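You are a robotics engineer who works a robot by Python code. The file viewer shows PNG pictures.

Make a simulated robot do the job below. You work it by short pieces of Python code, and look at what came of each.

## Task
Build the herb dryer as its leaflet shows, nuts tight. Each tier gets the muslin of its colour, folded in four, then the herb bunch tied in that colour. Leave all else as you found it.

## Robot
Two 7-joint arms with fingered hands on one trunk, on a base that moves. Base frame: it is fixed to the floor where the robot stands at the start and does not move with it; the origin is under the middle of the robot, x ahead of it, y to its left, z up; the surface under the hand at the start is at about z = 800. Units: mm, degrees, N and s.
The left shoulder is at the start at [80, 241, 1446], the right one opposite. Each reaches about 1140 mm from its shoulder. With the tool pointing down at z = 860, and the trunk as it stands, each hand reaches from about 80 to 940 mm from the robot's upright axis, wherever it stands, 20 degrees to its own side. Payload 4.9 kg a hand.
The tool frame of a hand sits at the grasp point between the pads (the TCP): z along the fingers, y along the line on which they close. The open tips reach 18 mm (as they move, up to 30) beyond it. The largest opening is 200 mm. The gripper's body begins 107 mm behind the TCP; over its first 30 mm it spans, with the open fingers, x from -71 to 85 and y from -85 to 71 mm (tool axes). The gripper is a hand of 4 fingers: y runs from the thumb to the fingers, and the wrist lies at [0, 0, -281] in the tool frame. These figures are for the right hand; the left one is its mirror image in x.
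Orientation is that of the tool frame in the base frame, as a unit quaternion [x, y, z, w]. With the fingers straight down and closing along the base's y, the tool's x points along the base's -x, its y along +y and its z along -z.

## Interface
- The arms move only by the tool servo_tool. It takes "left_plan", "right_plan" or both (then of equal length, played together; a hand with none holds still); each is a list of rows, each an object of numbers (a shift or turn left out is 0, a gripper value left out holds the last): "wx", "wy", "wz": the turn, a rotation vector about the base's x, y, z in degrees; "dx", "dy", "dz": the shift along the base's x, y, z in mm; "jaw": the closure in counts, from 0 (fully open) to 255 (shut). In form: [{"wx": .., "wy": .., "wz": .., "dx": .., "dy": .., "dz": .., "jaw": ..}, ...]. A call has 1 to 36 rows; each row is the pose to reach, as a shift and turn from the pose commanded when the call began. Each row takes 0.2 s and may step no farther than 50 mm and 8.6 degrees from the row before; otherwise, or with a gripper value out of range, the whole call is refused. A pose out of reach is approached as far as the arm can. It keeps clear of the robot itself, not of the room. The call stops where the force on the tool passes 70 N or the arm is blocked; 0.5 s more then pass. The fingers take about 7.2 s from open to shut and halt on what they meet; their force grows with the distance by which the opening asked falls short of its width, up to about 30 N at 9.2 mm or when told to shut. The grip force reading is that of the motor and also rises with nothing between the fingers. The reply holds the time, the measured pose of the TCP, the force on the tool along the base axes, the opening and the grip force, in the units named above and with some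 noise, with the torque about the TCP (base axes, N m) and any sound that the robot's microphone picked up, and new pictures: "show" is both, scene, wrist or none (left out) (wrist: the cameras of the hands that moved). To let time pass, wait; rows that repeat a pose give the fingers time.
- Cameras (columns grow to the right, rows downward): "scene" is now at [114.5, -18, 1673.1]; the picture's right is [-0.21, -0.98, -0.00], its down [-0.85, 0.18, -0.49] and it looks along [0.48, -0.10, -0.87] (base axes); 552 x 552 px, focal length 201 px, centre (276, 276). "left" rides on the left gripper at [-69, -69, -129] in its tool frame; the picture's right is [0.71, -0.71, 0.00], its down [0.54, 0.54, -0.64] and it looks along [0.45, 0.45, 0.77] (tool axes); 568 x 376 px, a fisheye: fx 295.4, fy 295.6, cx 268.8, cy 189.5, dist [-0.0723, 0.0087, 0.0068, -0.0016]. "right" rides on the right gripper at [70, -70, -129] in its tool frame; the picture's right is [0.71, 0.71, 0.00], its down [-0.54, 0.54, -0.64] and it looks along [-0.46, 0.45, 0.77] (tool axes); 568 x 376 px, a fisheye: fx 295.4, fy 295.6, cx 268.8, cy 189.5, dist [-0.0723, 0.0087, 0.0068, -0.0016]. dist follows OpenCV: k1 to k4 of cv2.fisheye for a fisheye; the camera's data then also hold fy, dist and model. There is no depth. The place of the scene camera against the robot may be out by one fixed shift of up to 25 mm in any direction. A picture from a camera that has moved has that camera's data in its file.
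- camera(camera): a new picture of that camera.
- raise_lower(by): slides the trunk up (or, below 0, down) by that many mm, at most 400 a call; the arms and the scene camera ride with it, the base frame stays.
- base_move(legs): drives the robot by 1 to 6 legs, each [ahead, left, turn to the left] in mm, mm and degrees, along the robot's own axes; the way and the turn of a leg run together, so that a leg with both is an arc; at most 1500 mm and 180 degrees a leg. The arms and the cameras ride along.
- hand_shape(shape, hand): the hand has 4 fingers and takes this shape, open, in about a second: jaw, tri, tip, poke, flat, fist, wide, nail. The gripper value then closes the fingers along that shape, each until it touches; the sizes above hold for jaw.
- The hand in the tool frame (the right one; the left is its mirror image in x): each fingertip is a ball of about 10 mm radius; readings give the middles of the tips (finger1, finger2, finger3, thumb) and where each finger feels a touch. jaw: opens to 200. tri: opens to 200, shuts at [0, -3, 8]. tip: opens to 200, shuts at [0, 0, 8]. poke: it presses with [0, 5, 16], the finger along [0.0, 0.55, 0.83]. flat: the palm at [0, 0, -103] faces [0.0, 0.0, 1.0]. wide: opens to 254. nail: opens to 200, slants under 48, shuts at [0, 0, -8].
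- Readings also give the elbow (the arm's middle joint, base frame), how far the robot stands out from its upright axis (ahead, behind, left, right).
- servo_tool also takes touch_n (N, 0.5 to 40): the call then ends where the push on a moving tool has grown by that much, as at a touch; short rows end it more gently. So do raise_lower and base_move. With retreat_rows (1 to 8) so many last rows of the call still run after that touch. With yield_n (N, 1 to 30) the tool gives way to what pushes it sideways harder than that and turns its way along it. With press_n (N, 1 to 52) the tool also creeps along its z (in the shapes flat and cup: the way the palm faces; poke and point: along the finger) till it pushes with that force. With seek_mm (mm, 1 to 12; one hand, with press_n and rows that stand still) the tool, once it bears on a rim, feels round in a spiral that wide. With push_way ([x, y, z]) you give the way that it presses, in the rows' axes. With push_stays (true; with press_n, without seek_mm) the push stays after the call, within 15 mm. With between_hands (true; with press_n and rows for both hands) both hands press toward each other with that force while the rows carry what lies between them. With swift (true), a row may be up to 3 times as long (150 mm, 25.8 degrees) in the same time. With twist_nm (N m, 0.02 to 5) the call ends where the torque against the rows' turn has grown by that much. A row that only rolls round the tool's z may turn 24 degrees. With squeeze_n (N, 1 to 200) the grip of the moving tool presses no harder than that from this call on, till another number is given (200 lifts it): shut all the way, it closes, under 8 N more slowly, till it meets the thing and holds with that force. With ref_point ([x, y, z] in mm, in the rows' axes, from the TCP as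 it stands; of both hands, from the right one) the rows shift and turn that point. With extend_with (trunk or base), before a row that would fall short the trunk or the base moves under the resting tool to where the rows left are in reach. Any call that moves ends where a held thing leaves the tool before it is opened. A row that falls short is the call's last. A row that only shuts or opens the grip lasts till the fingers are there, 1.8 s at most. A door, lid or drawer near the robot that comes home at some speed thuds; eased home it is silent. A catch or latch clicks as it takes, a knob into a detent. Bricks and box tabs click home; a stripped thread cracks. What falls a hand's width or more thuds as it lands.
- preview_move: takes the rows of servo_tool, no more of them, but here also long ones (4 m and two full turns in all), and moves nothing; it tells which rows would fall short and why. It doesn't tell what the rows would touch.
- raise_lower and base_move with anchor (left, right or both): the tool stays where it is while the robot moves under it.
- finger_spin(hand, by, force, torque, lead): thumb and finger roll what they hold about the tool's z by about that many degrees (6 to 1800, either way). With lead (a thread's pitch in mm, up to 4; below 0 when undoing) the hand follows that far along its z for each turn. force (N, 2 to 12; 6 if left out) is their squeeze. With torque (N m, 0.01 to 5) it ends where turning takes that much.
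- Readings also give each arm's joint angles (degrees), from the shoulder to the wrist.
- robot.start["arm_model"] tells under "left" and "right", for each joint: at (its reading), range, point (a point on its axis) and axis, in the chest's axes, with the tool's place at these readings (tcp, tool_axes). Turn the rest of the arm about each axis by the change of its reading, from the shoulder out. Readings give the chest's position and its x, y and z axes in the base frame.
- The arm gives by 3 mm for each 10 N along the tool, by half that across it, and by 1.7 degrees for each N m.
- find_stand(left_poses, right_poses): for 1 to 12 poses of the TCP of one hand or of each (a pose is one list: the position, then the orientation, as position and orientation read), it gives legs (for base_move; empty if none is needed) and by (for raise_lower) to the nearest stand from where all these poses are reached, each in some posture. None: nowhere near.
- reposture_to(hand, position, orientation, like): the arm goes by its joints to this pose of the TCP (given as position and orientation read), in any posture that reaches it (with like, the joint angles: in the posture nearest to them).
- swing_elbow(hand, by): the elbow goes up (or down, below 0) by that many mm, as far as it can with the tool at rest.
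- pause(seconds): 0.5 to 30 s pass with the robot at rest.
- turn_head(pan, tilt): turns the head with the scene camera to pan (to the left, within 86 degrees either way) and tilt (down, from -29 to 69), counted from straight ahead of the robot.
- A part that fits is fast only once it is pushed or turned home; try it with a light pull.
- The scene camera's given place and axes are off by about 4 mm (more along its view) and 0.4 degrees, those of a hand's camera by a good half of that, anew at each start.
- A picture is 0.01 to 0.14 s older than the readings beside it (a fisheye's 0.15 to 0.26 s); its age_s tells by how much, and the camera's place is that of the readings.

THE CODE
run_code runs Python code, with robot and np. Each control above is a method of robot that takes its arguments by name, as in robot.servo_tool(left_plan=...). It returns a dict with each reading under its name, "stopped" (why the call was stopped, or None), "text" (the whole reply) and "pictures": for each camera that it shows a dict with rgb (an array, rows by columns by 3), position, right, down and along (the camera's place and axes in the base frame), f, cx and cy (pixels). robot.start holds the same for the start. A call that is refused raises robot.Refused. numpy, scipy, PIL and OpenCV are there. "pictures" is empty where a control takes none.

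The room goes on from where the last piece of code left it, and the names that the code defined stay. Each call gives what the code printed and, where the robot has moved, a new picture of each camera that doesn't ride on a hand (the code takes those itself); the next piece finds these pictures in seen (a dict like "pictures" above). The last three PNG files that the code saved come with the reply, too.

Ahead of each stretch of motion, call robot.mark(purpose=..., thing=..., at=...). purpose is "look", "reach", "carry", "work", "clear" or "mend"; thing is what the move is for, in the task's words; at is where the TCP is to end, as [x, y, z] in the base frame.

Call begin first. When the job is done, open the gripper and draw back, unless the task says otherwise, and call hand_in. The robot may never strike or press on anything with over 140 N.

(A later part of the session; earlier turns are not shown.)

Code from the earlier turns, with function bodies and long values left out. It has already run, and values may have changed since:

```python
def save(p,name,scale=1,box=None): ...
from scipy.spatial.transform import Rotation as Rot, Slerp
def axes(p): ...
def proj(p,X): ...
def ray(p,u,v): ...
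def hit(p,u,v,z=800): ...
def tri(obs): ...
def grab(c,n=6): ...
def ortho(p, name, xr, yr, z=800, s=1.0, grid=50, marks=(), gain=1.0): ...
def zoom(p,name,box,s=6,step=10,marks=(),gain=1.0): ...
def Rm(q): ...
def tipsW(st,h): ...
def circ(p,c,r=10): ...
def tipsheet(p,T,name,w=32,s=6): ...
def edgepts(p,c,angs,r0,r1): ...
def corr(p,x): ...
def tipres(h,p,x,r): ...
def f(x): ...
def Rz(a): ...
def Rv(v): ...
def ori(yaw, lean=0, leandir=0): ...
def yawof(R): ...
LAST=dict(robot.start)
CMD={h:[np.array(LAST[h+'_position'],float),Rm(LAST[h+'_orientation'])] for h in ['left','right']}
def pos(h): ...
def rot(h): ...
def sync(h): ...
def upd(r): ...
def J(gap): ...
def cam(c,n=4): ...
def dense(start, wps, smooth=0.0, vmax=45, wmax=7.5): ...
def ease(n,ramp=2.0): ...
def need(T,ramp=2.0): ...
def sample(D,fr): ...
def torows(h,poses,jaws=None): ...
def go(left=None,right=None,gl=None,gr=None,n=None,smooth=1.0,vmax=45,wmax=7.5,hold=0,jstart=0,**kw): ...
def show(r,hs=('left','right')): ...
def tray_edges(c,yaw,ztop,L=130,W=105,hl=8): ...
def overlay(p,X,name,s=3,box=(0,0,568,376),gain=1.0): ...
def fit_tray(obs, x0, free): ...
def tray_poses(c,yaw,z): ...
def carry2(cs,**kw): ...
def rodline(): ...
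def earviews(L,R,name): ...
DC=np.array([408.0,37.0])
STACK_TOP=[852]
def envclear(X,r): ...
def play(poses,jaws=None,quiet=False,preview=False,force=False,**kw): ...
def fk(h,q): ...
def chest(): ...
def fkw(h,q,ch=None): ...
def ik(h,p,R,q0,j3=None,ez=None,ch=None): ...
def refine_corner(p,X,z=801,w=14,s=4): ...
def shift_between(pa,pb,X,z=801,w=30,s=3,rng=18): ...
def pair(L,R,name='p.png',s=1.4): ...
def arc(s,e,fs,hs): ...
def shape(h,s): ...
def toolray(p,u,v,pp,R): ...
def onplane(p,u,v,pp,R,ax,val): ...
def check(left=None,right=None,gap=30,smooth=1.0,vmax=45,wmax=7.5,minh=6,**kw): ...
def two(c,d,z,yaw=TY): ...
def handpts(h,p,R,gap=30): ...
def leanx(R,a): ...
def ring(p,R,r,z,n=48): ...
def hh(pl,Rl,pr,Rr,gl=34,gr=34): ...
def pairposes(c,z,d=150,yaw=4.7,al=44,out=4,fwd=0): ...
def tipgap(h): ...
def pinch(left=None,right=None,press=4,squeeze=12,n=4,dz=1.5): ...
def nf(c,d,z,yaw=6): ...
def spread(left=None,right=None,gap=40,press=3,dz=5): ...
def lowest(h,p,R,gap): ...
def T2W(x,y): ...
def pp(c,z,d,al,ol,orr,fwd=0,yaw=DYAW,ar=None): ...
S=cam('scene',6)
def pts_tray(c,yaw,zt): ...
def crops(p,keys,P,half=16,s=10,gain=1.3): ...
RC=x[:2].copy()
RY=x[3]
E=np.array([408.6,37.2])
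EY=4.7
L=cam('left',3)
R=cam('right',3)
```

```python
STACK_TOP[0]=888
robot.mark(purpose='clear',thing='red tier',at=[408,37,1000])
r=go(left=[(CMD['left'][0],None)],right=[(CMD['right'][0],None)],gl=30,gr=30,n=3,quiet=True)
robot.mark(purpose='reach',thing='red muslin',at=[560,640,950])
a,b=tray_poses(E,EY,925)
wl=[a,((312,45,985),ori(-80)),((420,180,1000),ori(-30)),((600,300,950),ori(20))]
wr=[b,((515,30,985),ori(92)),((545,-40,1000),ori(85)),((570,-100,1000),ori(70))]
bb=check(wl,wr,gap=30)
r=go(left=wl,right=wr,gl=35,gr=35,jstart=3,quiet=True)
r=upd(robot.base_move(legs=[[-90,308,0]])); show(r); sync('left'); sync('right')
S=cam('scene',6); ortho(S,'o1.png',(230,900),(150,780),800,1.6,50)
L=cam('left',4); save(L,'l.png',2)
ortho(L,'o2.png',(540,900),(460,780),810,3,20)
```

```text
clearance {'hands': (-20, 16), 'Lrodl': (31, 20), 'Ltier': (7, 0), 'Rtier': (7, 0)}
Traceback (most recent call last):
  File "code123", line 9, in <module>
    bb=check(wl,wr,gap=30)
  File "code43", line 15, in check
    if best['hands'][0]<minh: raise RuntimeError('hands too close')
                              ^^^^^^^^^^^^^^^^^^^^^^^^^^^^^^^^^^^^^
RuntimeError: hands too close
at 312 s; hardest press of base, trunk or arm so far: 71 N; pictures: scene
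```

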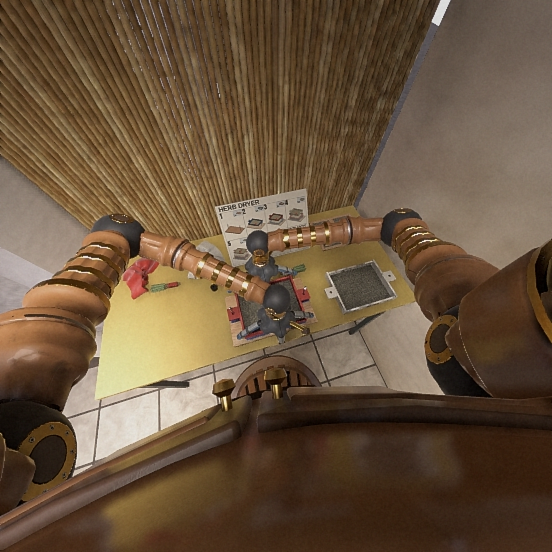

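```python
wl=[a,((305,45,990),ori(-85)),((330,200,1000),ori(-65)),((470,300,985),ori(-20)),((660,330,960),ori(30))]
wr=[b,((515,35,990),ori(94)),((540,-30,1000),ori(94)),((560,-70,1000),ori(85))]
bb=check(wl,wr,gap=30)
r=go(left=wl,right=wr,gl=35,gr=35,jstart=3,quiet=True)
r=upd(robot.base_move(legs=[[-90,308,0]])); show(r); sync('left'); sync('right')
S=cam('scene',6); ortho(S,'o1.png',(230,900),(150,780),800,1.6,50)
L=cam('left',4); save(L,'l.png',2)
ortho(L,'o2.png',(540,900),(460,780),810,3,20)
```

```text
clearance {'hands': (-11, 19), 'Ltier': (7, 0), 'Rtier': (7, 0)}
Traceback (most recent call last):
  File "code124", line 4, in <module>
    bb=check(wl,wr,gap=30)
  File "code43", line 15, in check
    if best['hands'][0]<minh: raise RuntimeError('hands too close')
                              ^^^^^^^^^^^^^^^^^^^^^^^^^^^^^^^^^^^^^
RuntimeError: hands too close
at 312 s; hardest press of base, trunk or arm so far: 71 N; pictures: none, as the robot has not moved
```

```python
def plan(left=None,right=None,smooth=1.0,vmax=45,wmax=7.5,delay=None):
    delay=delay or {}
    ps={}
    for h,w in (('left',left),('right',right)):
        if w is None: continue
        d=dense(CMD[h],w,smooth,vmax,wmax); ps[h]=[(CMD[h][0].copy(),CMD[h][1])]*delay.get(h,0)+sample(d,ease(need(d[0][-1])))
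    N=max(len(v) for v in ps.values())
    for h in ps: ps[h]+=[ps[h][-1]]*(N-len(ps[h]))
    return ps
def chk(ps,gap=30,minh=6):
    best={}; gp=gap if isinstance(gap,dict) else {'left':gap,'right':gap}; N=len(next(iter(ps.values())))
    def at(h,t):
        if h not in ps: return CMD[h]
        seq=[CMD[h]]+ps[h]; i=min(int(t),N-1); f=t-i
        return seq[i][0]*(1-f)+seq[i+1][0]*f, Slerp([0,1],Rot.from_matrix([seq[i][1],seq[i+1][1]]))(f).as_matrix()
    for t in np.arange(0,N+0.01,1/3):
        (A,ra),(B,rb)=[handpts(h,*at(h,min(t,N)),gp[h]) for h in('left','right')]
        d={'hands':(np.linalg.norm(A[:,None]-B[None],axis=2)-ra[:,None]-rb[None]).min()}
        for h,X,r in(('left',A,ra),('right',B,rb)):
            if h in ps: d.update({h[0].upper()+k:v for k,v in envclear(X,r).items()}); d[h[0].upper()+'table']=(X[:,2]-r).min()-800
        for k,v in d.items():
            if k not in best or v<best[k][0]: best[k]=(round(float(v)),round(float(t),1))
    print(N,'rows, clearance',{k:v for k,v in best.items() if v[0]<40 or k=='hands'})
    if best['hands'][0]<minh: raise RuntimeError('hands too close')
    return best
def run(ps,gl=None,gr=None,hold=0,jstart=0,**kw):
    ps={h:v+[v[-1]]*hold for h,v in ps.items()}; N=len(next(iter(ps.values())))
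    jaws={h:[None if i<jstart else J(g) for i in range(N)] for h,g in [('left',gl),('right',gr)] if g is not None and h in ps}
    return play(ps,jaws,**kw)
ps=plan(wl,wr); chk(ps)
r=run(ps,gl=35,gr=35,jstart=3,quiet=True)
r=upd(robot.base_move(legs=[[-90,308,0]])); show(r); sync('left'); sync('right')
S=cam('scene',6); ortho(S,'o1.png',(230,900),(150,780),800,1.6,50)
L=cam('left',4); save(L,'l.png',2)
ortho(L,'o2.png',(540,900),(460,780),810,3,20)
```

```text
21 rows, clearance {'hands': (55, 0.0), 'Ltier': (7, 0.0), 'Rtier': (7, 0.0)}
t 320.2 stopped: None base [-98.2, 391.3, -0.1] chest z 1456.5
  left [570.6, 638.8, 959.8] yaw 30.2 z [ 0.002  0.001 -1.   ] F [-2.9, -0.3, -0.6] gap 35.5 gf 0.0 elb [297.0, 936.0, 1353.0] J [49, 78, -106, 99, -105, 76, -6]
  right [472.2, 238.3, 999.6] yaw 85.2 z [-0.    -0.003 -1.   ] F [0.9, -0.6, -0.7] gap 33.4 gf 0.1 elb [292.0, -137.0, 1309.0] J [48, 72, -101, 117, 68, -89, -105]
at 320 s; hardest press of base, trunk or arm so far: 71 N; pictures: scene, o1.png, l.png, o2.png
```

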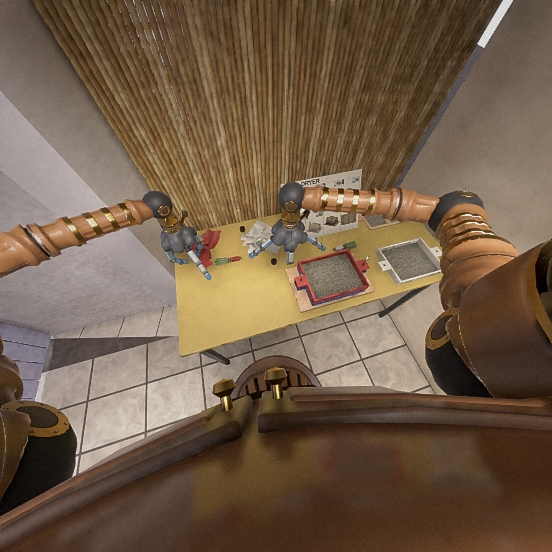

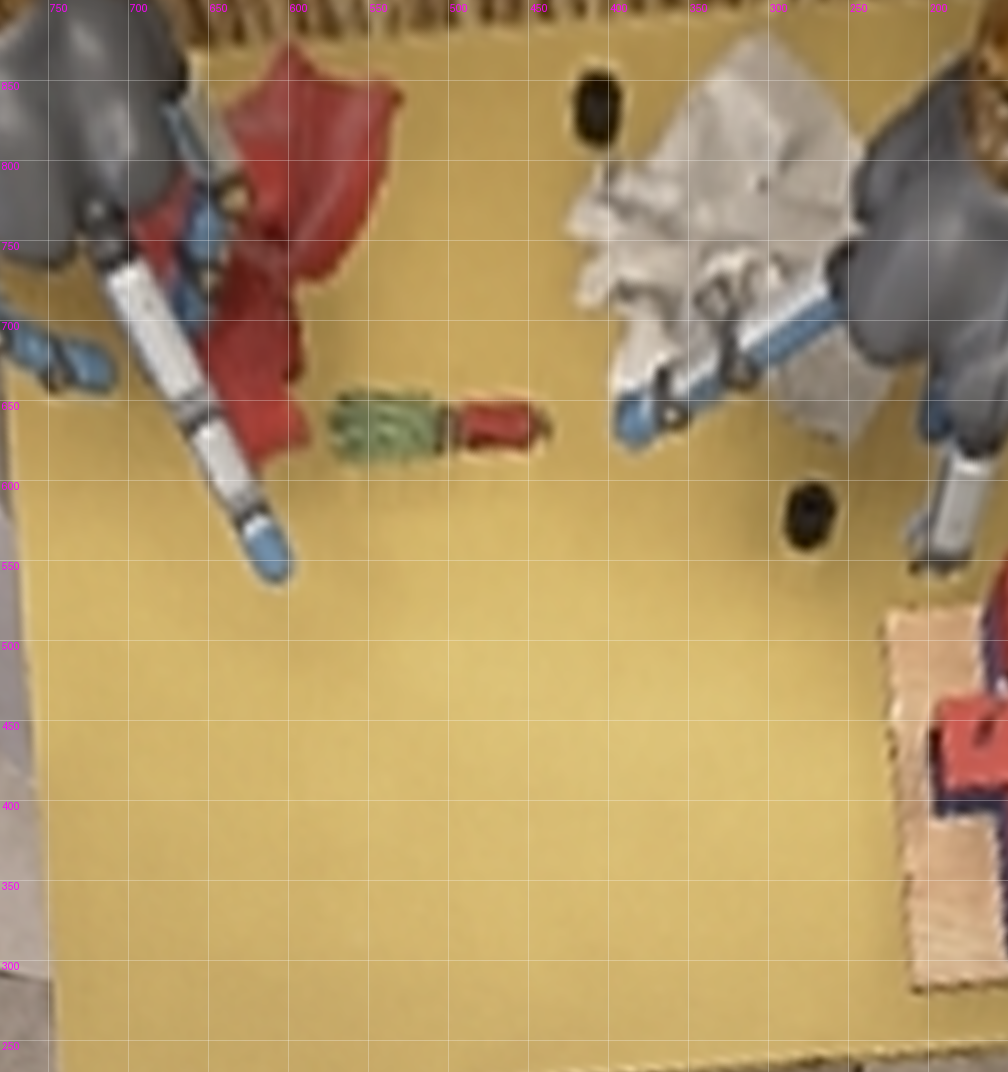

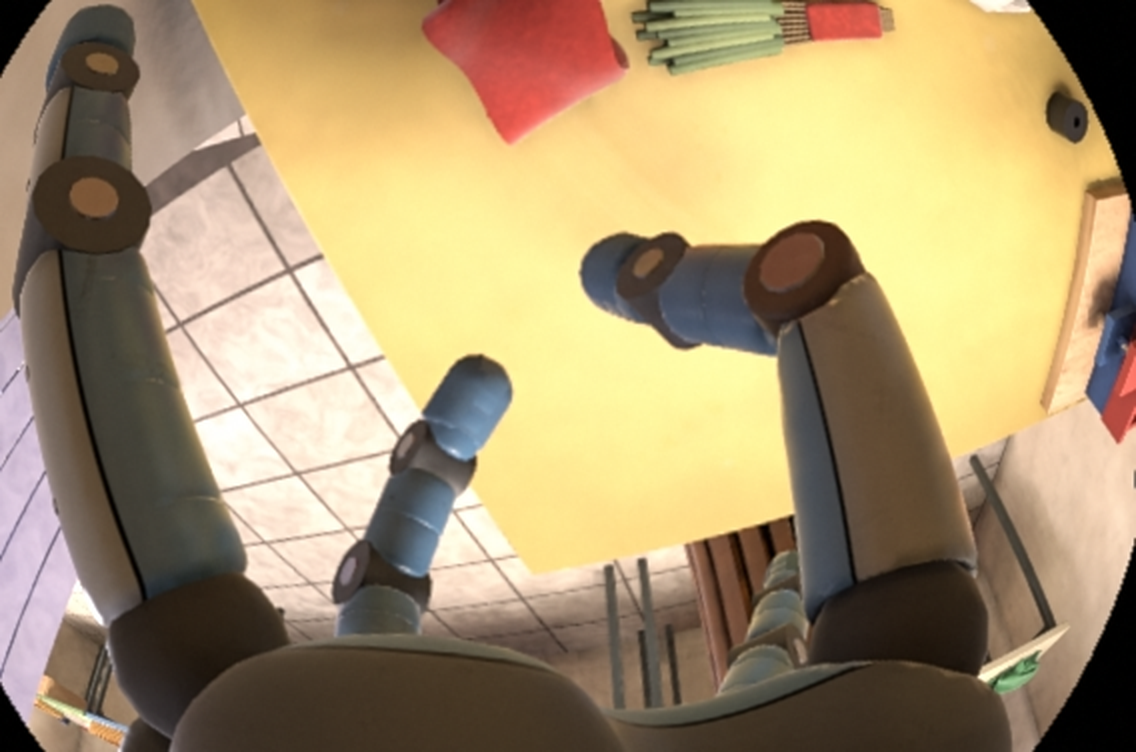

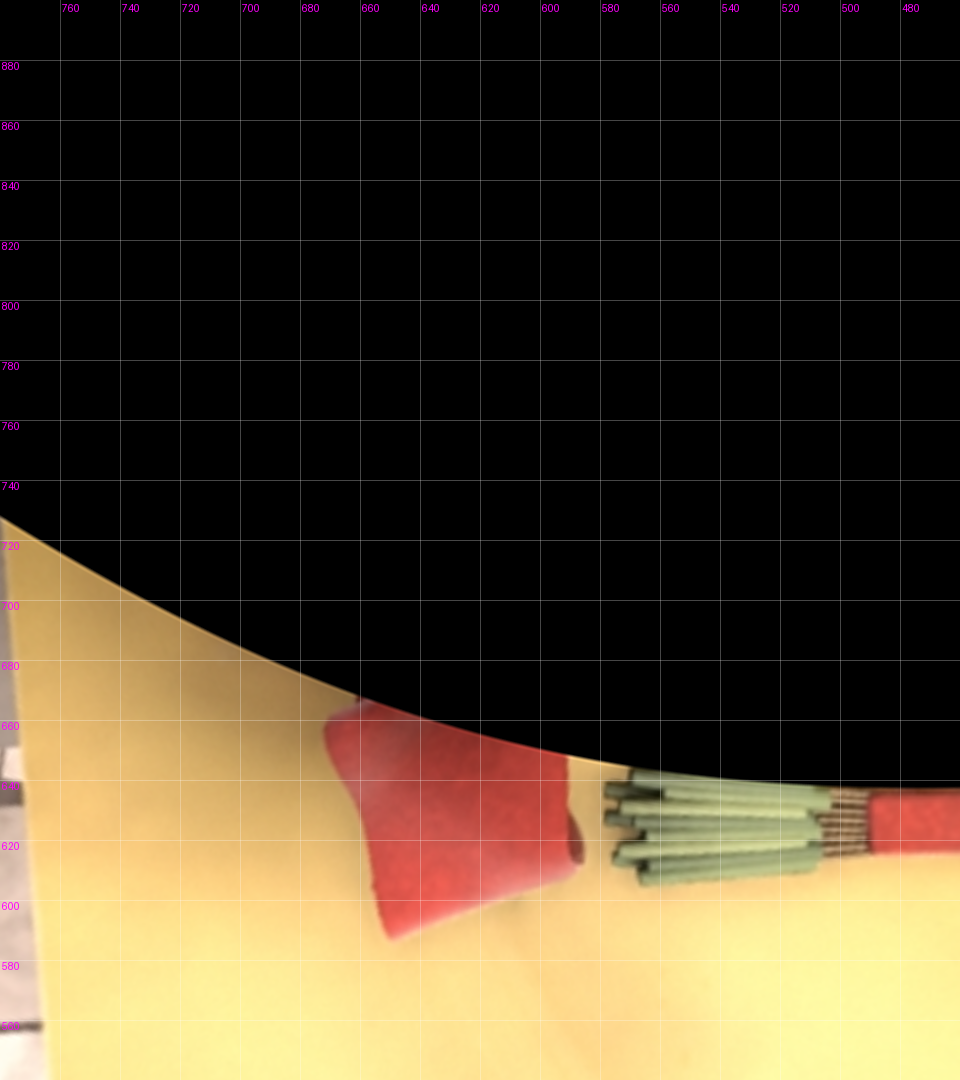

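```python
robot.mark(purpose='look',thing='red muslin',at=[730,600,1020])
ps=plan([((650,620,1000),ori(-5)),((730,598,1020),ori(-45))]); chk(ps)
r=run(ps,hold=1)
L=cam('left',8); save(L,'l.png',2)
zoom(L,'z1.png',(110,0,440,180),4.5,20,gain=1.2)
ortho(L,'o2.png',(560,900),(490,780),810,3,20,gain=1.2)
```

```text
12 rows, clearance {'hands': (170, 0.0), 'Lwall': (19, 11.3)}
t 323.5 stopped: None base [-98.2, 391.1, -0.2] chest z 1456.5
  left [729.8, 597.6, 1019.9] yaw -44.7 z [ 0.001 -0.003 -1.   ] F [-2.2, 1.9, -0.8] gap 35.5 gf 0.1 elb [385.0, 822.0, 1398.0] J [30, 84, -101, 69, -92, 77, -95]
at 324 s; hardest press of base, trunk or arm so far: 71 N; pictures: scene, l.png, z1.png, o2.png
```

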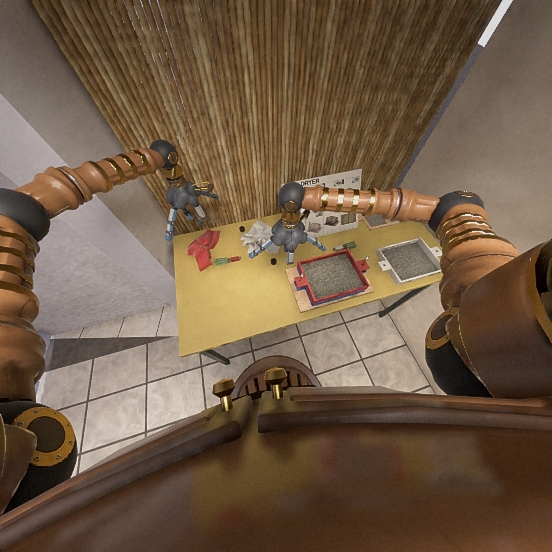

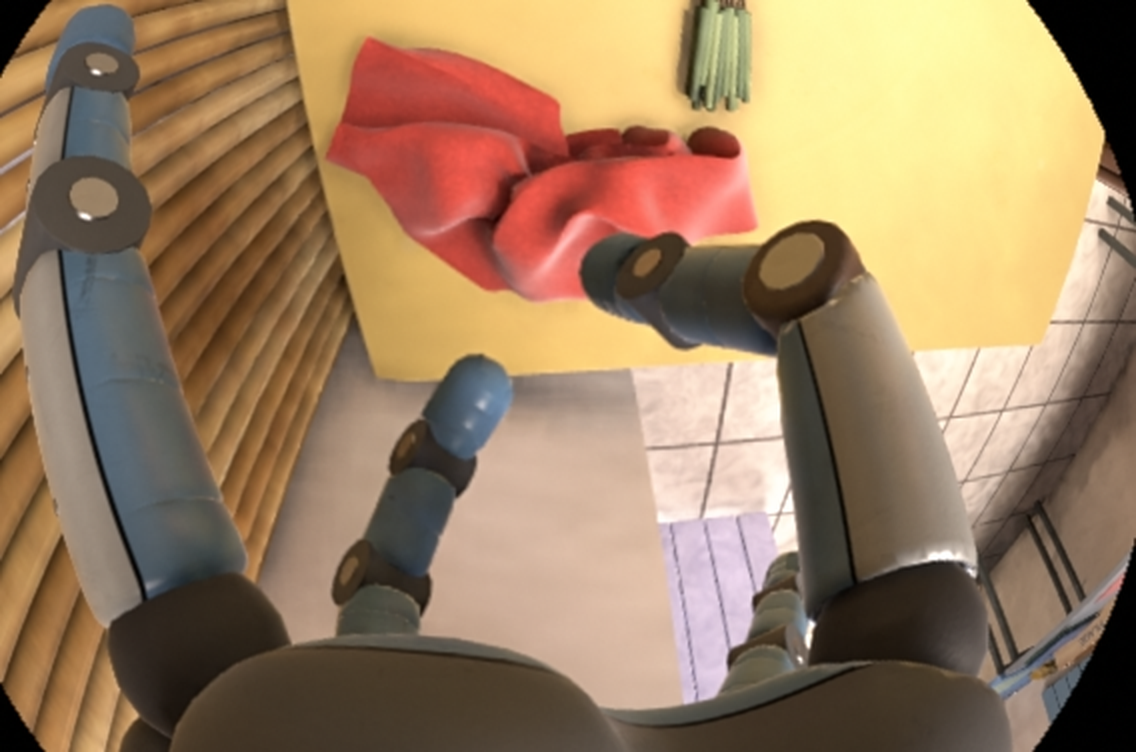

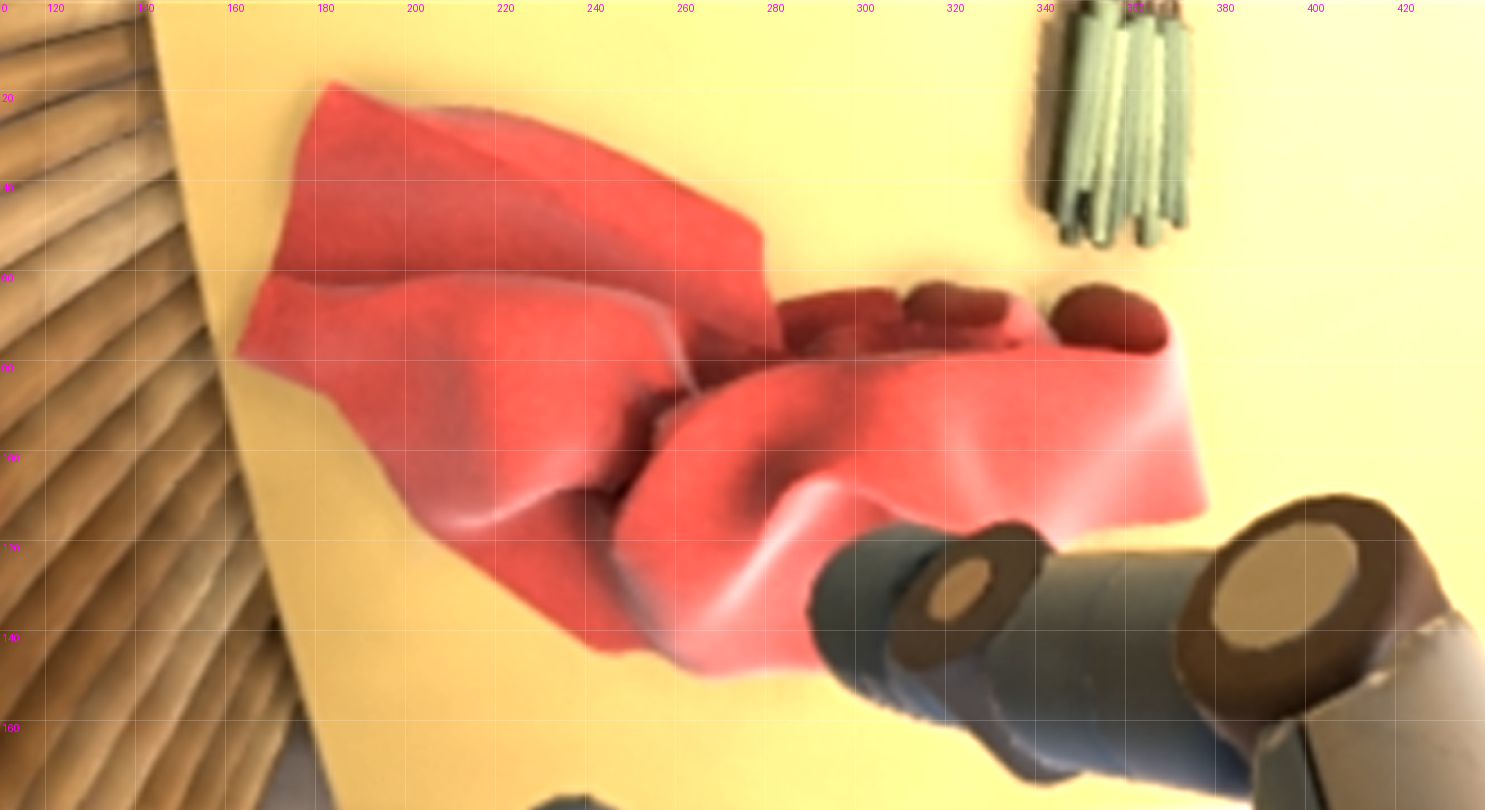

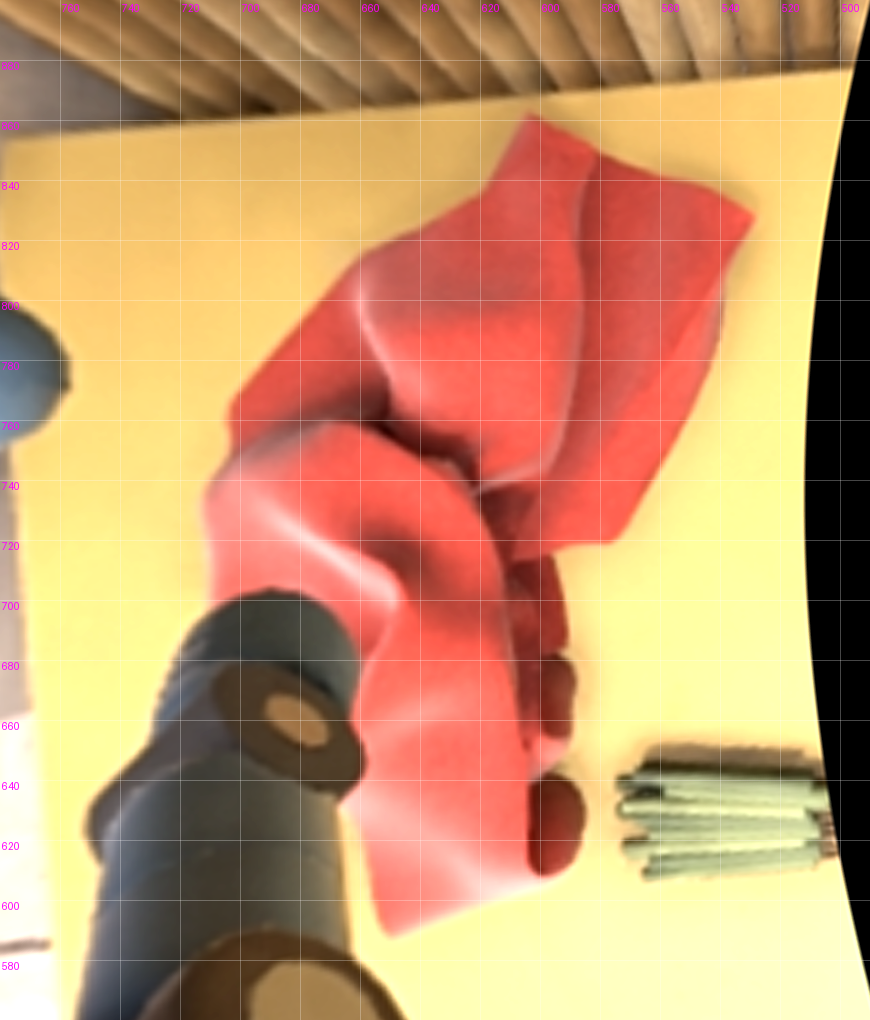

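```python
robot.mark(purpose='reach',thing='red muslin',at=[636,634,822])
ps=plan([((660,625,920),ori(-45)),((636,634,865),None),((636,634,829),None)],smooth=0.7); chk(ps)
r=run(ps,gl=33,quiet=True)
robot.mark(purpose='work',thing='red muslin',at=[636,634,822])
r=pinch(left=[0,0,0],press=4.5,dz=3)
print(tipsW(LAST,'left').round(1))
L=cam('left',3); save(L,'l.png',2)
```

```text
7 rows, clearance {'hands': (184, 5.7), 'Lwall': (19, 0.0), 'Ltable': (11, 7.0)}
pressed [(822.5, 1.0)]
t 329.9 stopped: None base [-98.2, 391.1, -0.2] chest z 1456.9
  left [636.8, 633.3, 821.3] yaw -44.7 z [ 0.001 -0.003 -1.   ] F [-1.6, 2.6, 3.7] gap 6.0 gf 11.4 elb [336.0, 856.0, 1295.0] J [38, 71, -112, 74, -104, 64, -92]
tip gaps [('left', 22.0, 7.6)]
[[719.4 550.7 815.7]
 [646.8 642.5 813.7]
 [554.4 714.9 815.4]
 [630.7 627.5 814. ]]
at 330 s; hardest press of base, trunk or arm so far: 71 N; pictures: scene, l.png
```

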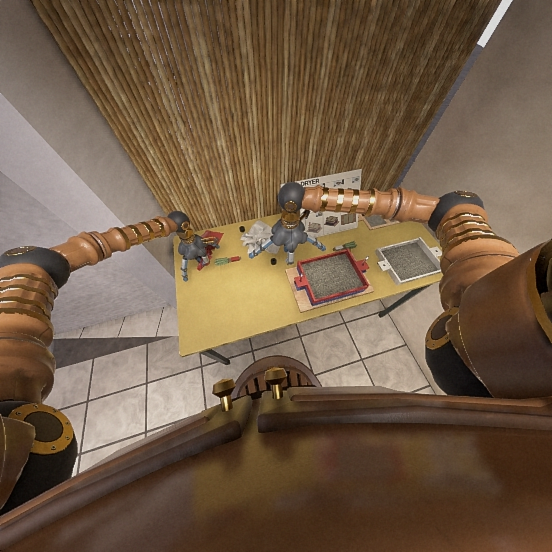

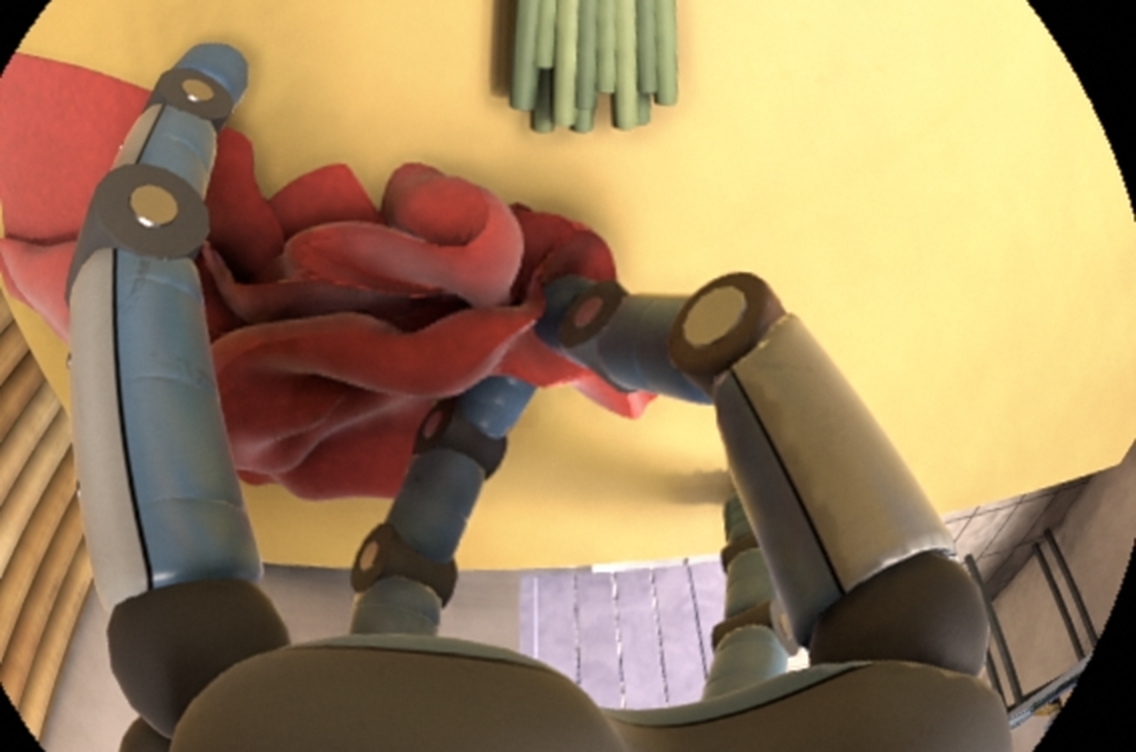

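```python
robot.mark(purpose='carry',thing='red muslin',at=[500,520,1230])
sync('left')
ps=plan([((640,650,900),None),((645,665,1050),ori(-40)),((600,620,1140),ori(-25)),((520,520,1140),ori(-10))],vmax=40); chk(ps)
r=run(ps,quiet=True)
r=upd(robot.raise_lower(by=100)); show(r); sync('left'); sync('right')
print(tipgap('left'))
S=cam('scene',6); zoom(S,'z1.png',(150,130,330,350),5,20,gain=1.1)
L=cam('left',3); R=cam('right',3); pair(L,R,'p.png',1.6)
```

```text
14 rows, clearance {'hands': (138, 14.0), 'Ltable': (3, 0.0)}
t 335.0 stopped: None base [-98.2, 391.1, -0.2] chest z 1556.2
  left [520.7, 520.0, 1237.4] yaw -10.2 z [-0.006  0.001 -1.   ] F [-0.1, 1.9, 0.0] gap 5.4 gf 12.1 elb [346.0, 895.0, 1578.0] J [41, 93, -97, 113, -90, 82, -29]
  right [473.0, 236.3, 1098.8] yaw 85.2 z [-0.002 -0.004 -1.   ] F [0.3, -1.3, -1.5] gap 33.4 gf 0.1 elb [292.0, -138.0, 1408.0] J [48, 72, -101, 117, 68, -89, -105]
21.5
at 336 s; hardest press of base, trunk or arm so far: 71 N; pictures: scene, z1.png, p.png
```

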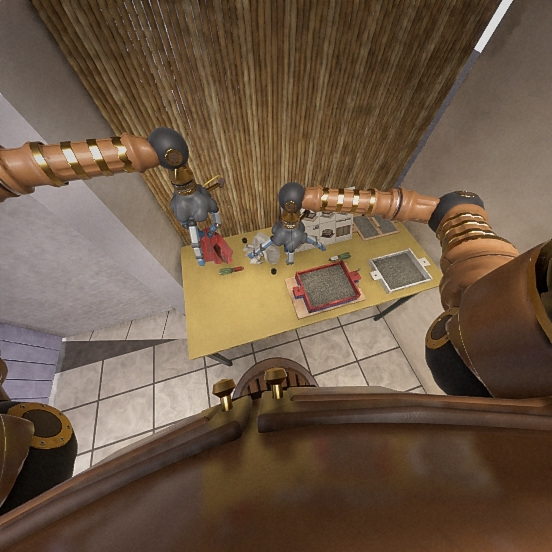

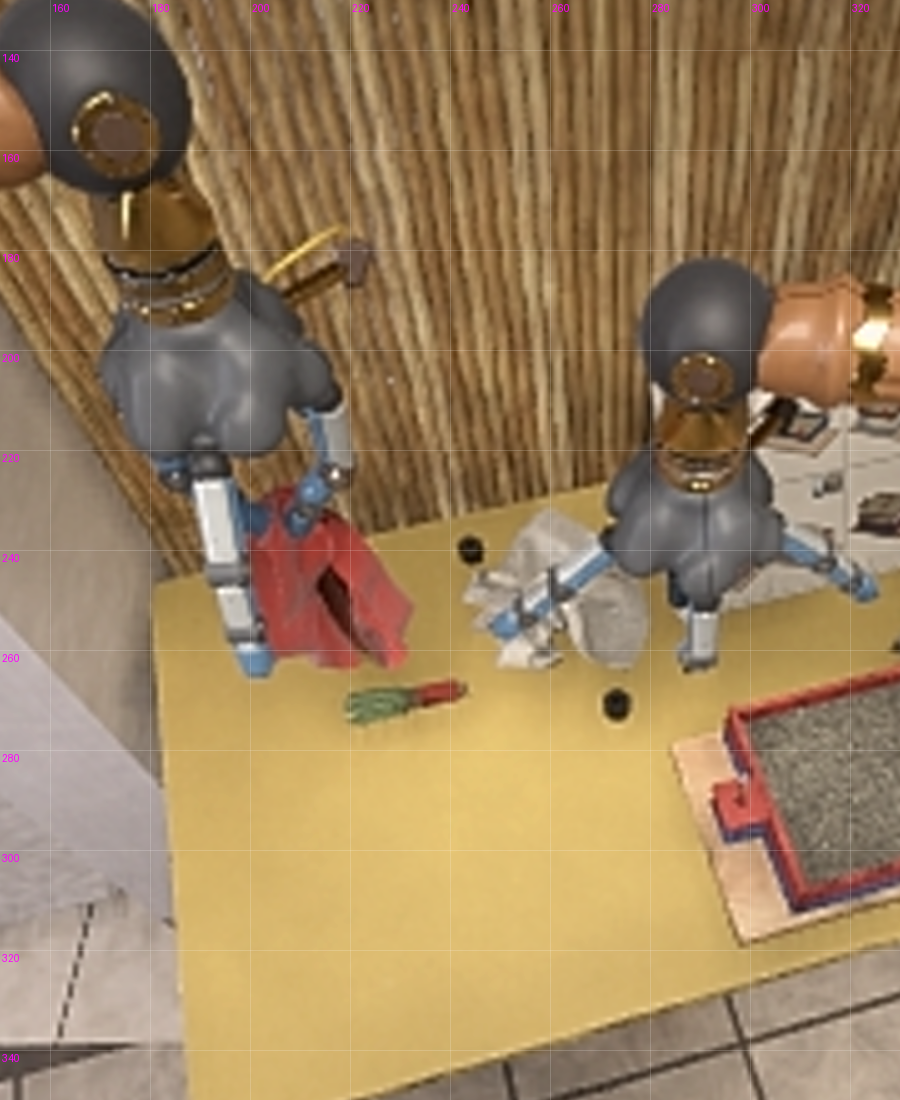

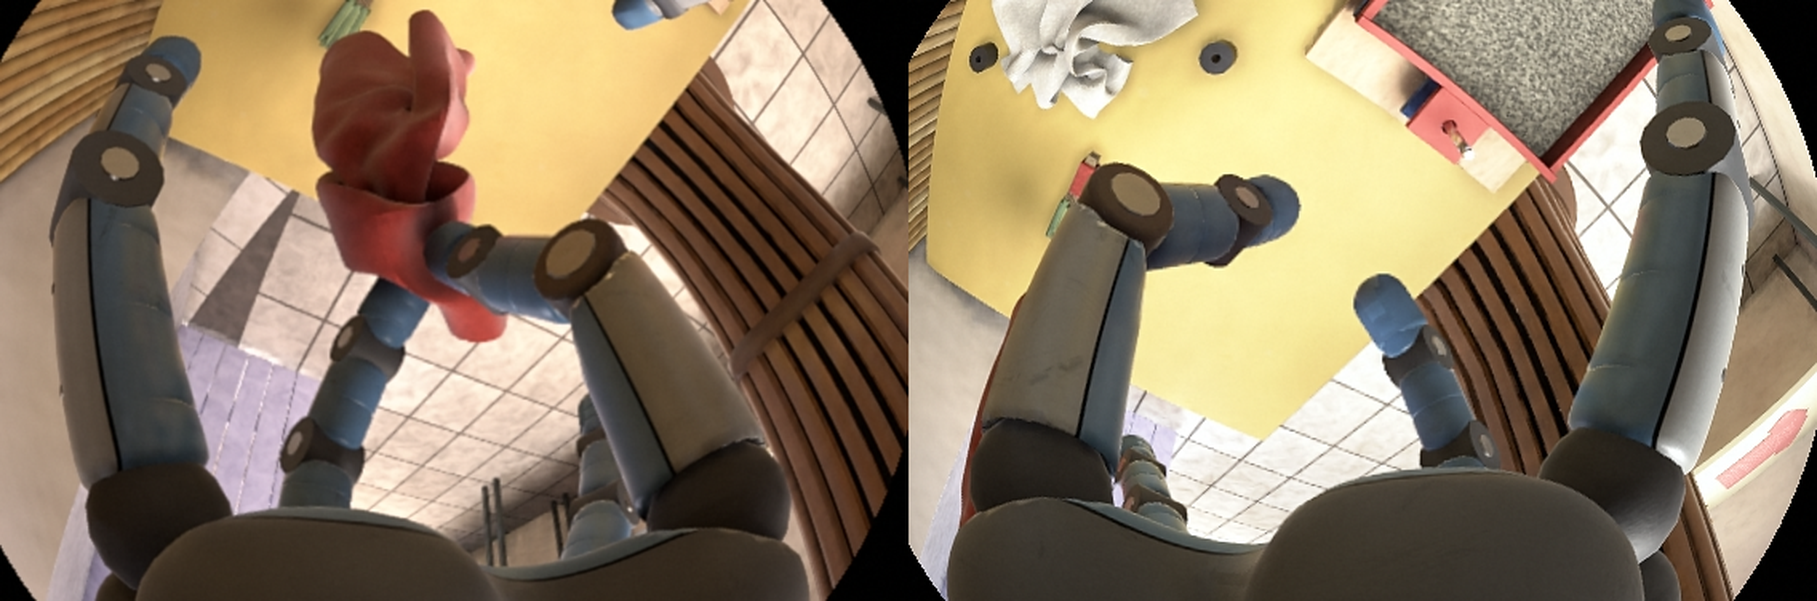

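```python
S=cam('scene',6); L=cam('left',4)
for uv in [(230,263),(218,263),(231,252)]:
    print(uv,[hit(S,*uv,z).round(0).tolist() for z in (900,950,1000,1050,1100)])
for uv in [(425/1.6,12/1.6),(470/1.6,60/1.6),(345/1.6,35/1.6)]:
    print(np.round(uv),[hit(L,*uv,z).round(0).tolist() for z in (900,950,1000,1050,1100)])
```

```text
(230, 263) [[611.0, 495.0, 900.0], [577.0, 488.0, 950.0], [543.0, 482.0, 1000.0], [508.0, 475.0, 1050.0], [474.0, 469.0, 1100.0]]
(218, 263) [[624.0, 556.0, 900.0], [589.0, 546.0, 950.0], [554.0, 536.0, 1000.0], [519.0, 525.0, 1050.0], [483.0, 515.0, 1100.0]]
(231, 252) [[680.0, 483.0, 900.0], [642.0, 477.0, 950.0], [603.0, 471.0, 1000.0], [565.0, 465.0, 1050.0], [527.0, 459.0, 1100.0]]
[266.   8.] [[560.0, 469.0, 900.0], [562.0, 466.0, 950.0], [564.0, 463.0, 1000.0], [566.0, 460.0, 1050.0], [568.0, 457.0, 1100.0]]
[294.  38.] [[496.0, 486.0, 900.0], [504.0, 481.0, 950.0], [513.0, 476.0, 1000.0], [522.0, 471.0, 1050.0], [531.0, 467.0, 1100.0]]
[216.  22.] [[612.0, 530.0, 900.0], [608.0, 521.0, 950.0], [604.0, 511.0, 1000.0], [601.0, 501.0, 1050.0], [597.0, 492.0, 1100.0]]
at 337 s; hardest press of base, trunk or arm so far: 71 N; pictures: none, as the robot has not moved
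```

```python
robot.mark(purpose='work',thing='red muslin',at=[420,660,850])
wl=[((440,440,1090),ori(-10)),((410,430,1000),ori(-10)),((410,520,920),ori(-10)),((415,660,850),ori(-10))]
wr=[((470,190,1080),ori(70)),((480,215,1040),ori(52))]
ps=plan(wl,wr,smooth=0.8,vmax=35); chk(ps,gap={'left':10,'right':35})
r=run(ps,hold=1)
print(tipgap('left'))
S=cam('scene',6); ortho(S,'o1.png',(230,650),(250,780),800,2,50)
L=cam('left',3); R=cam('right',3); pair(L,R,'p.png',1.6)
```

```text
18 rows, clearance {'hands': (43, 8.0), 'Ltable': (32, 18.0)}
t 340.8 stopped: None base [-98.2, 391.1, -0.2] chest z 1556.7
  left [413.9, 660.8, 850.6] yaw -10.2 z [-0.    -0.002 -1.   ] F [-0.8, 1.6, -0.5] gap 5.4 gf 12.3 elb [253.0, 949.0, 1389.0] J [54, 72, -134, 103, -124, 55, -32]
  right [479.6, 215.9, 1040.7] yaw 52.2 z [-0.001  0.002 -1.   ] F [1.3, 0.4, -1.5] gap 33.4 gf 0.0 elb [257.0, -137.0, 1350.0] J [52, 64, -103, 112, 61, -89, -79]
21.5
at 341 s; hardest press of base, trunk or arm so far: 71 N; pictures: scene, o1.png, p.png
```

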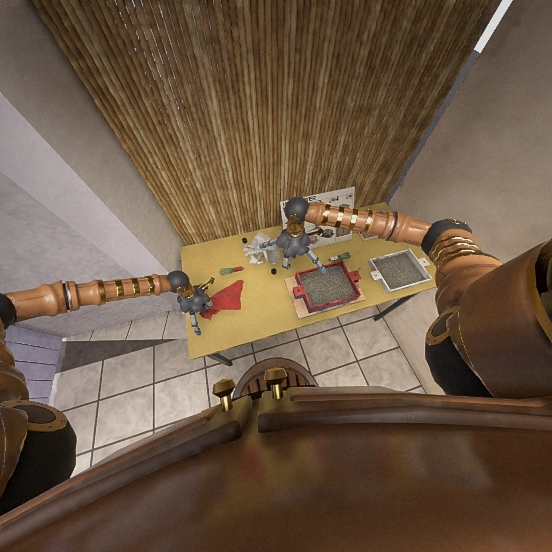

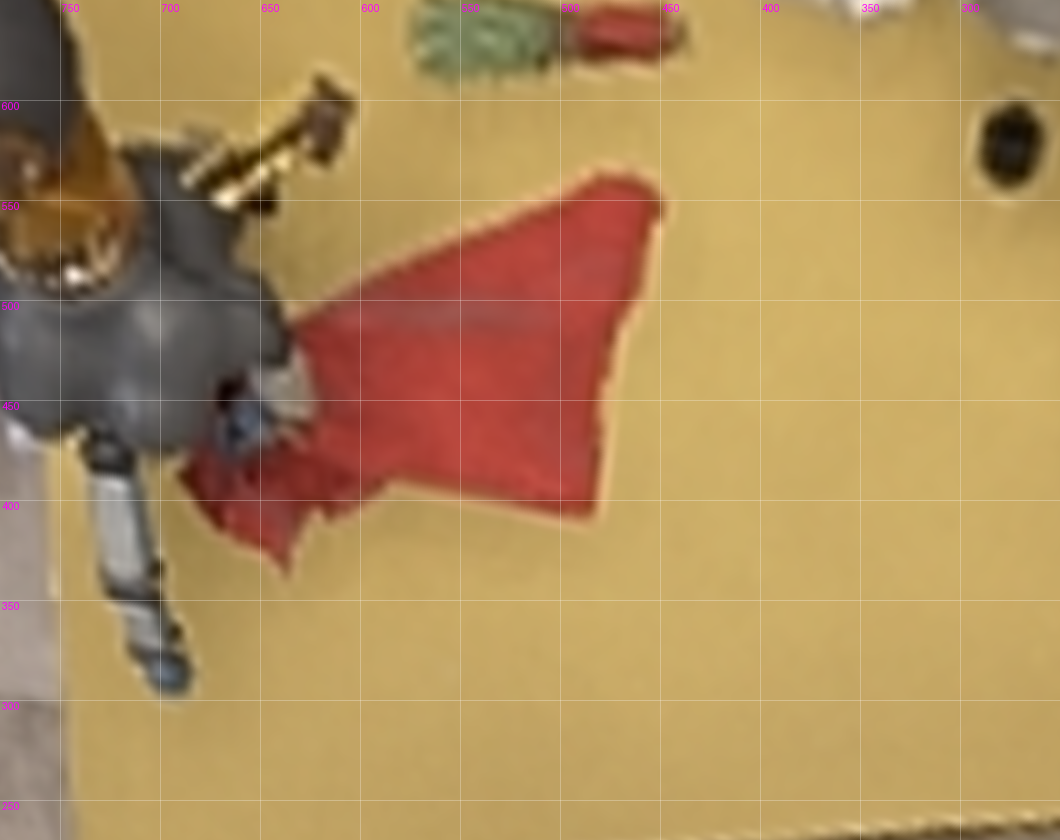

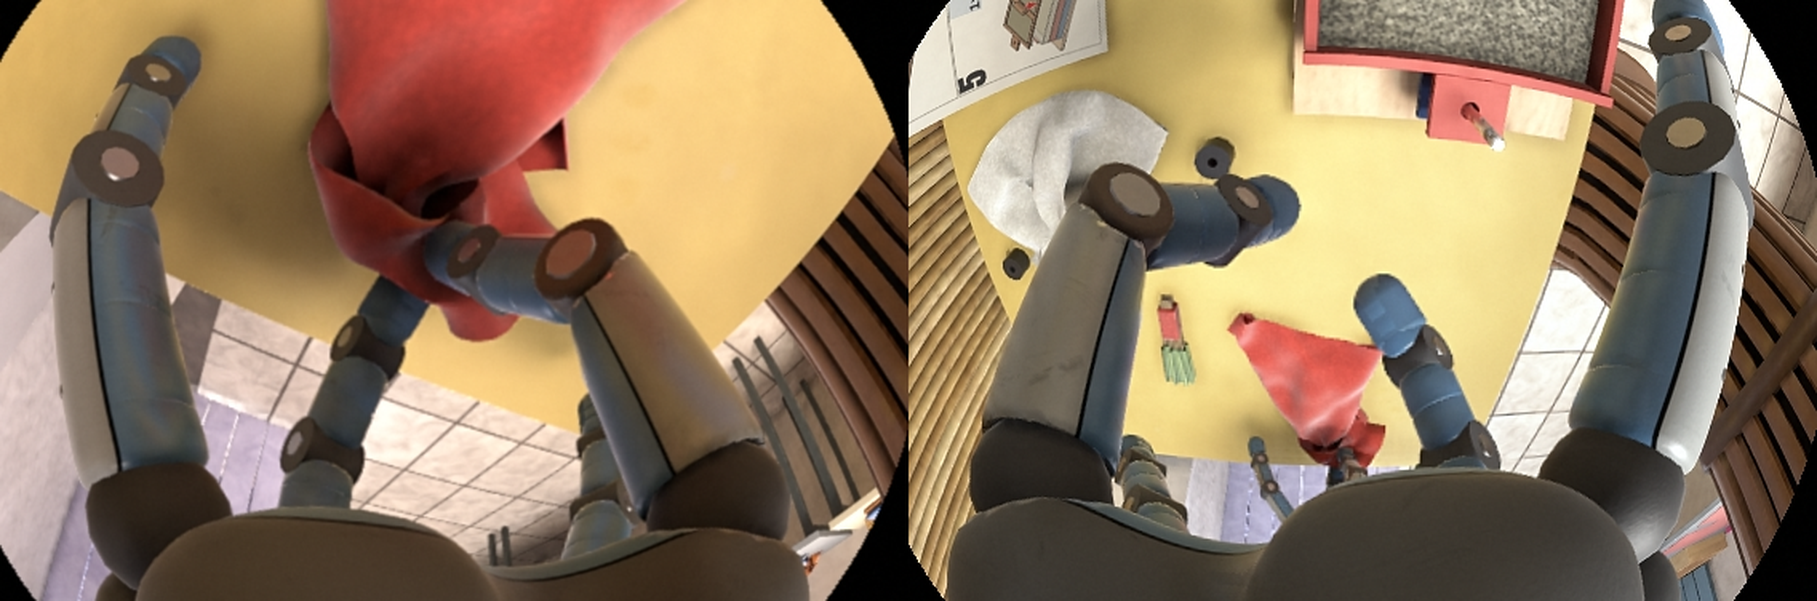

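```python
L=cam('left',8); R=cam('right',8)
zoom(L,'z1.png',(180,30,400,230),5,20,gain=1.3)
zoom(R,'z2.png',(185,180,315,305),8,20,gain=1.0)
```

```text
at 341 s; hardest press of base, trunk or arm so far: 71 N; pictures: z1.png, z2.png
```

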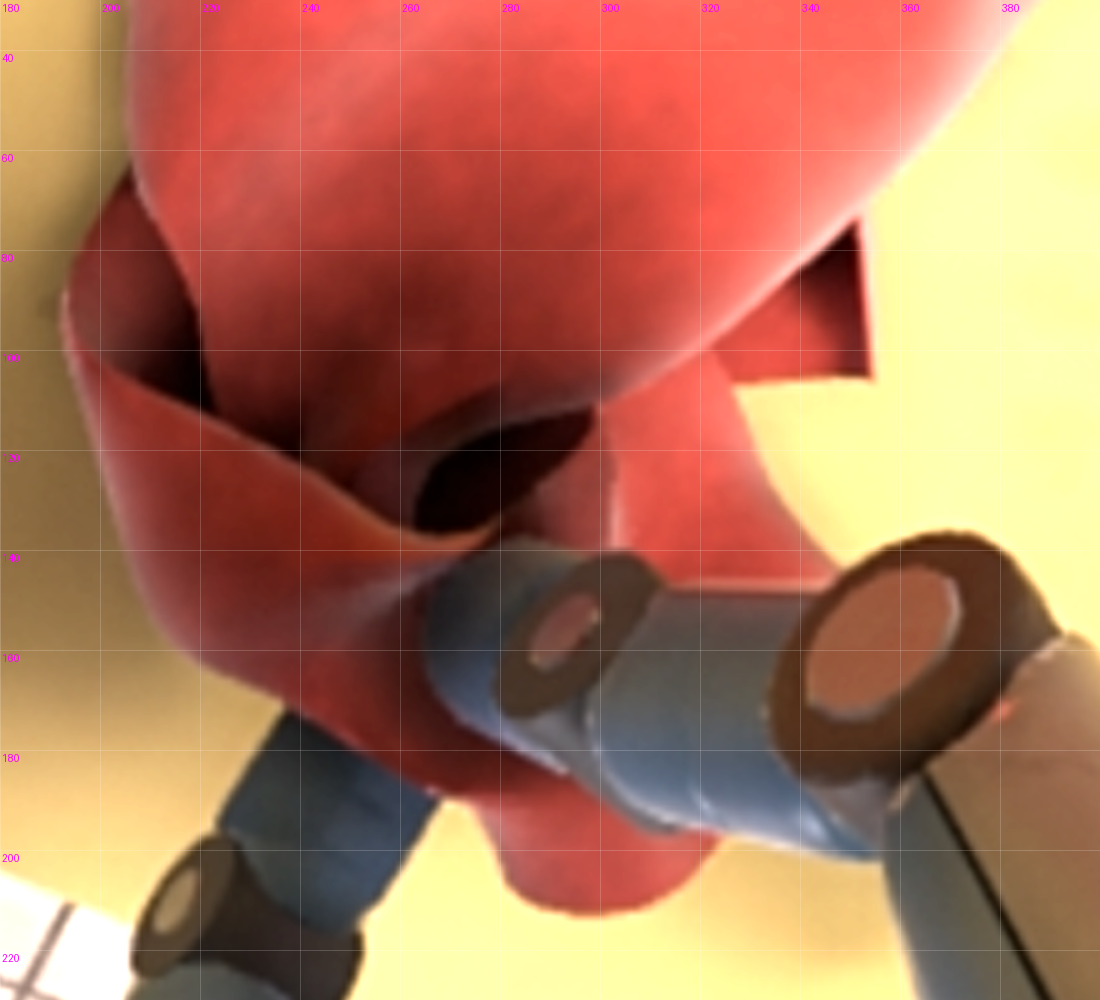

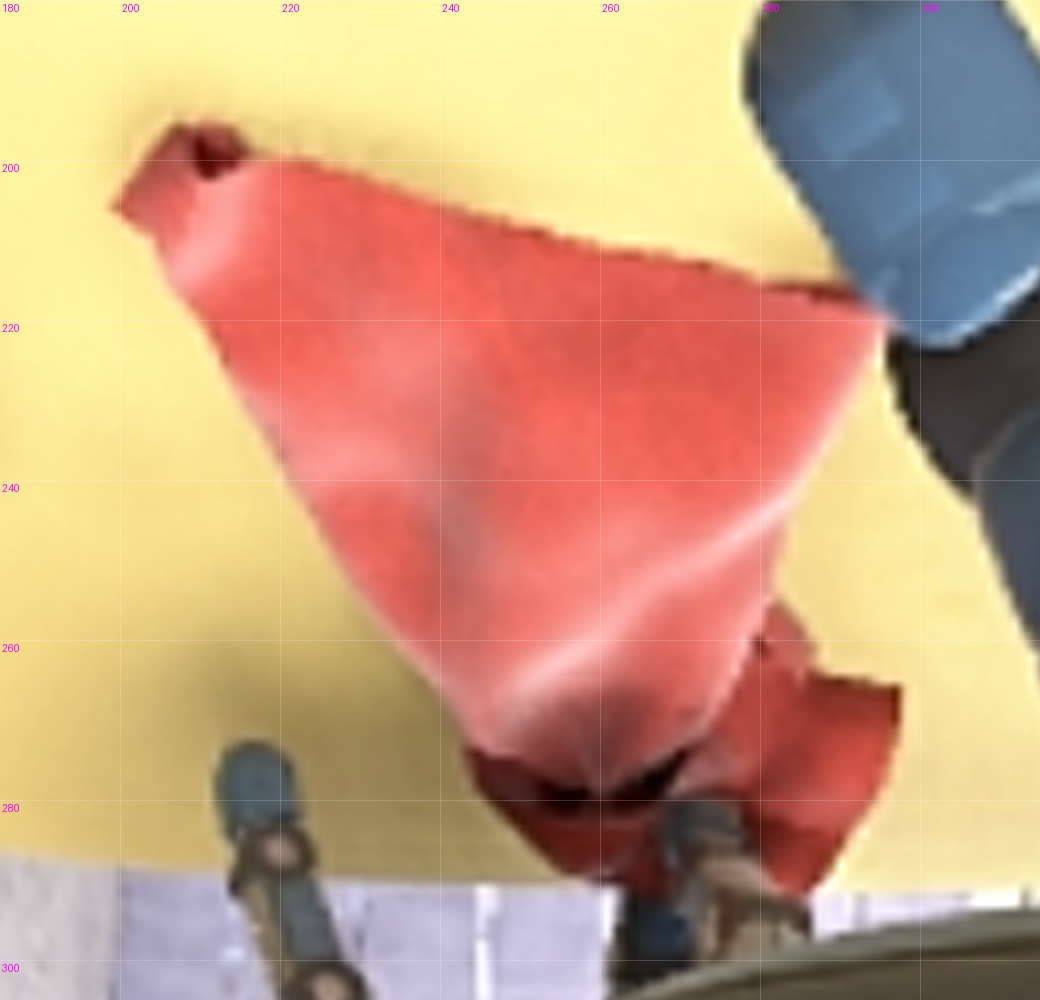

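```python
robot.mark(purpose='clear',thing='red muslin',at=[400,660,940])
r=go(left=[((425,668,832),None)],n=3,quiet=True)
r=go(left=[(CMD['left'][0],None)],gl=45,n=3,quiet=True)
ps=plan([((425,672,890),None),((385,690,950),ori(-10))],smooth=0.7); chk(ps)
r=run(ps,hold=1)
L=cam('left',6); save(L,'l.png',2)
ortho(L,'o2.png',(320,540),(540,740),810,4,20,gain=1.2)
```

```text
5 rows, clearance {'hands': (246, 2.0), 'Ltable': (14, 0.0)}
t 344.6 stopped: None base [-98.2, 391.1, -0.2] chest z 1556.2
  left [383.8, 690.8, 951.0] yaw -10.1 z [ 0.002 -0.    -1.   ] F [-0.4, 1.3, 0.4] gap 45.3 gf 0.1 elb [226.0, 999.0, 1466.0] J [60, 82, -132, 118, -121, 59, -30]
at 345 s; hardest press of base, trunk or arm so far: 71 N; pictures: scene, l.png, o2.png
```

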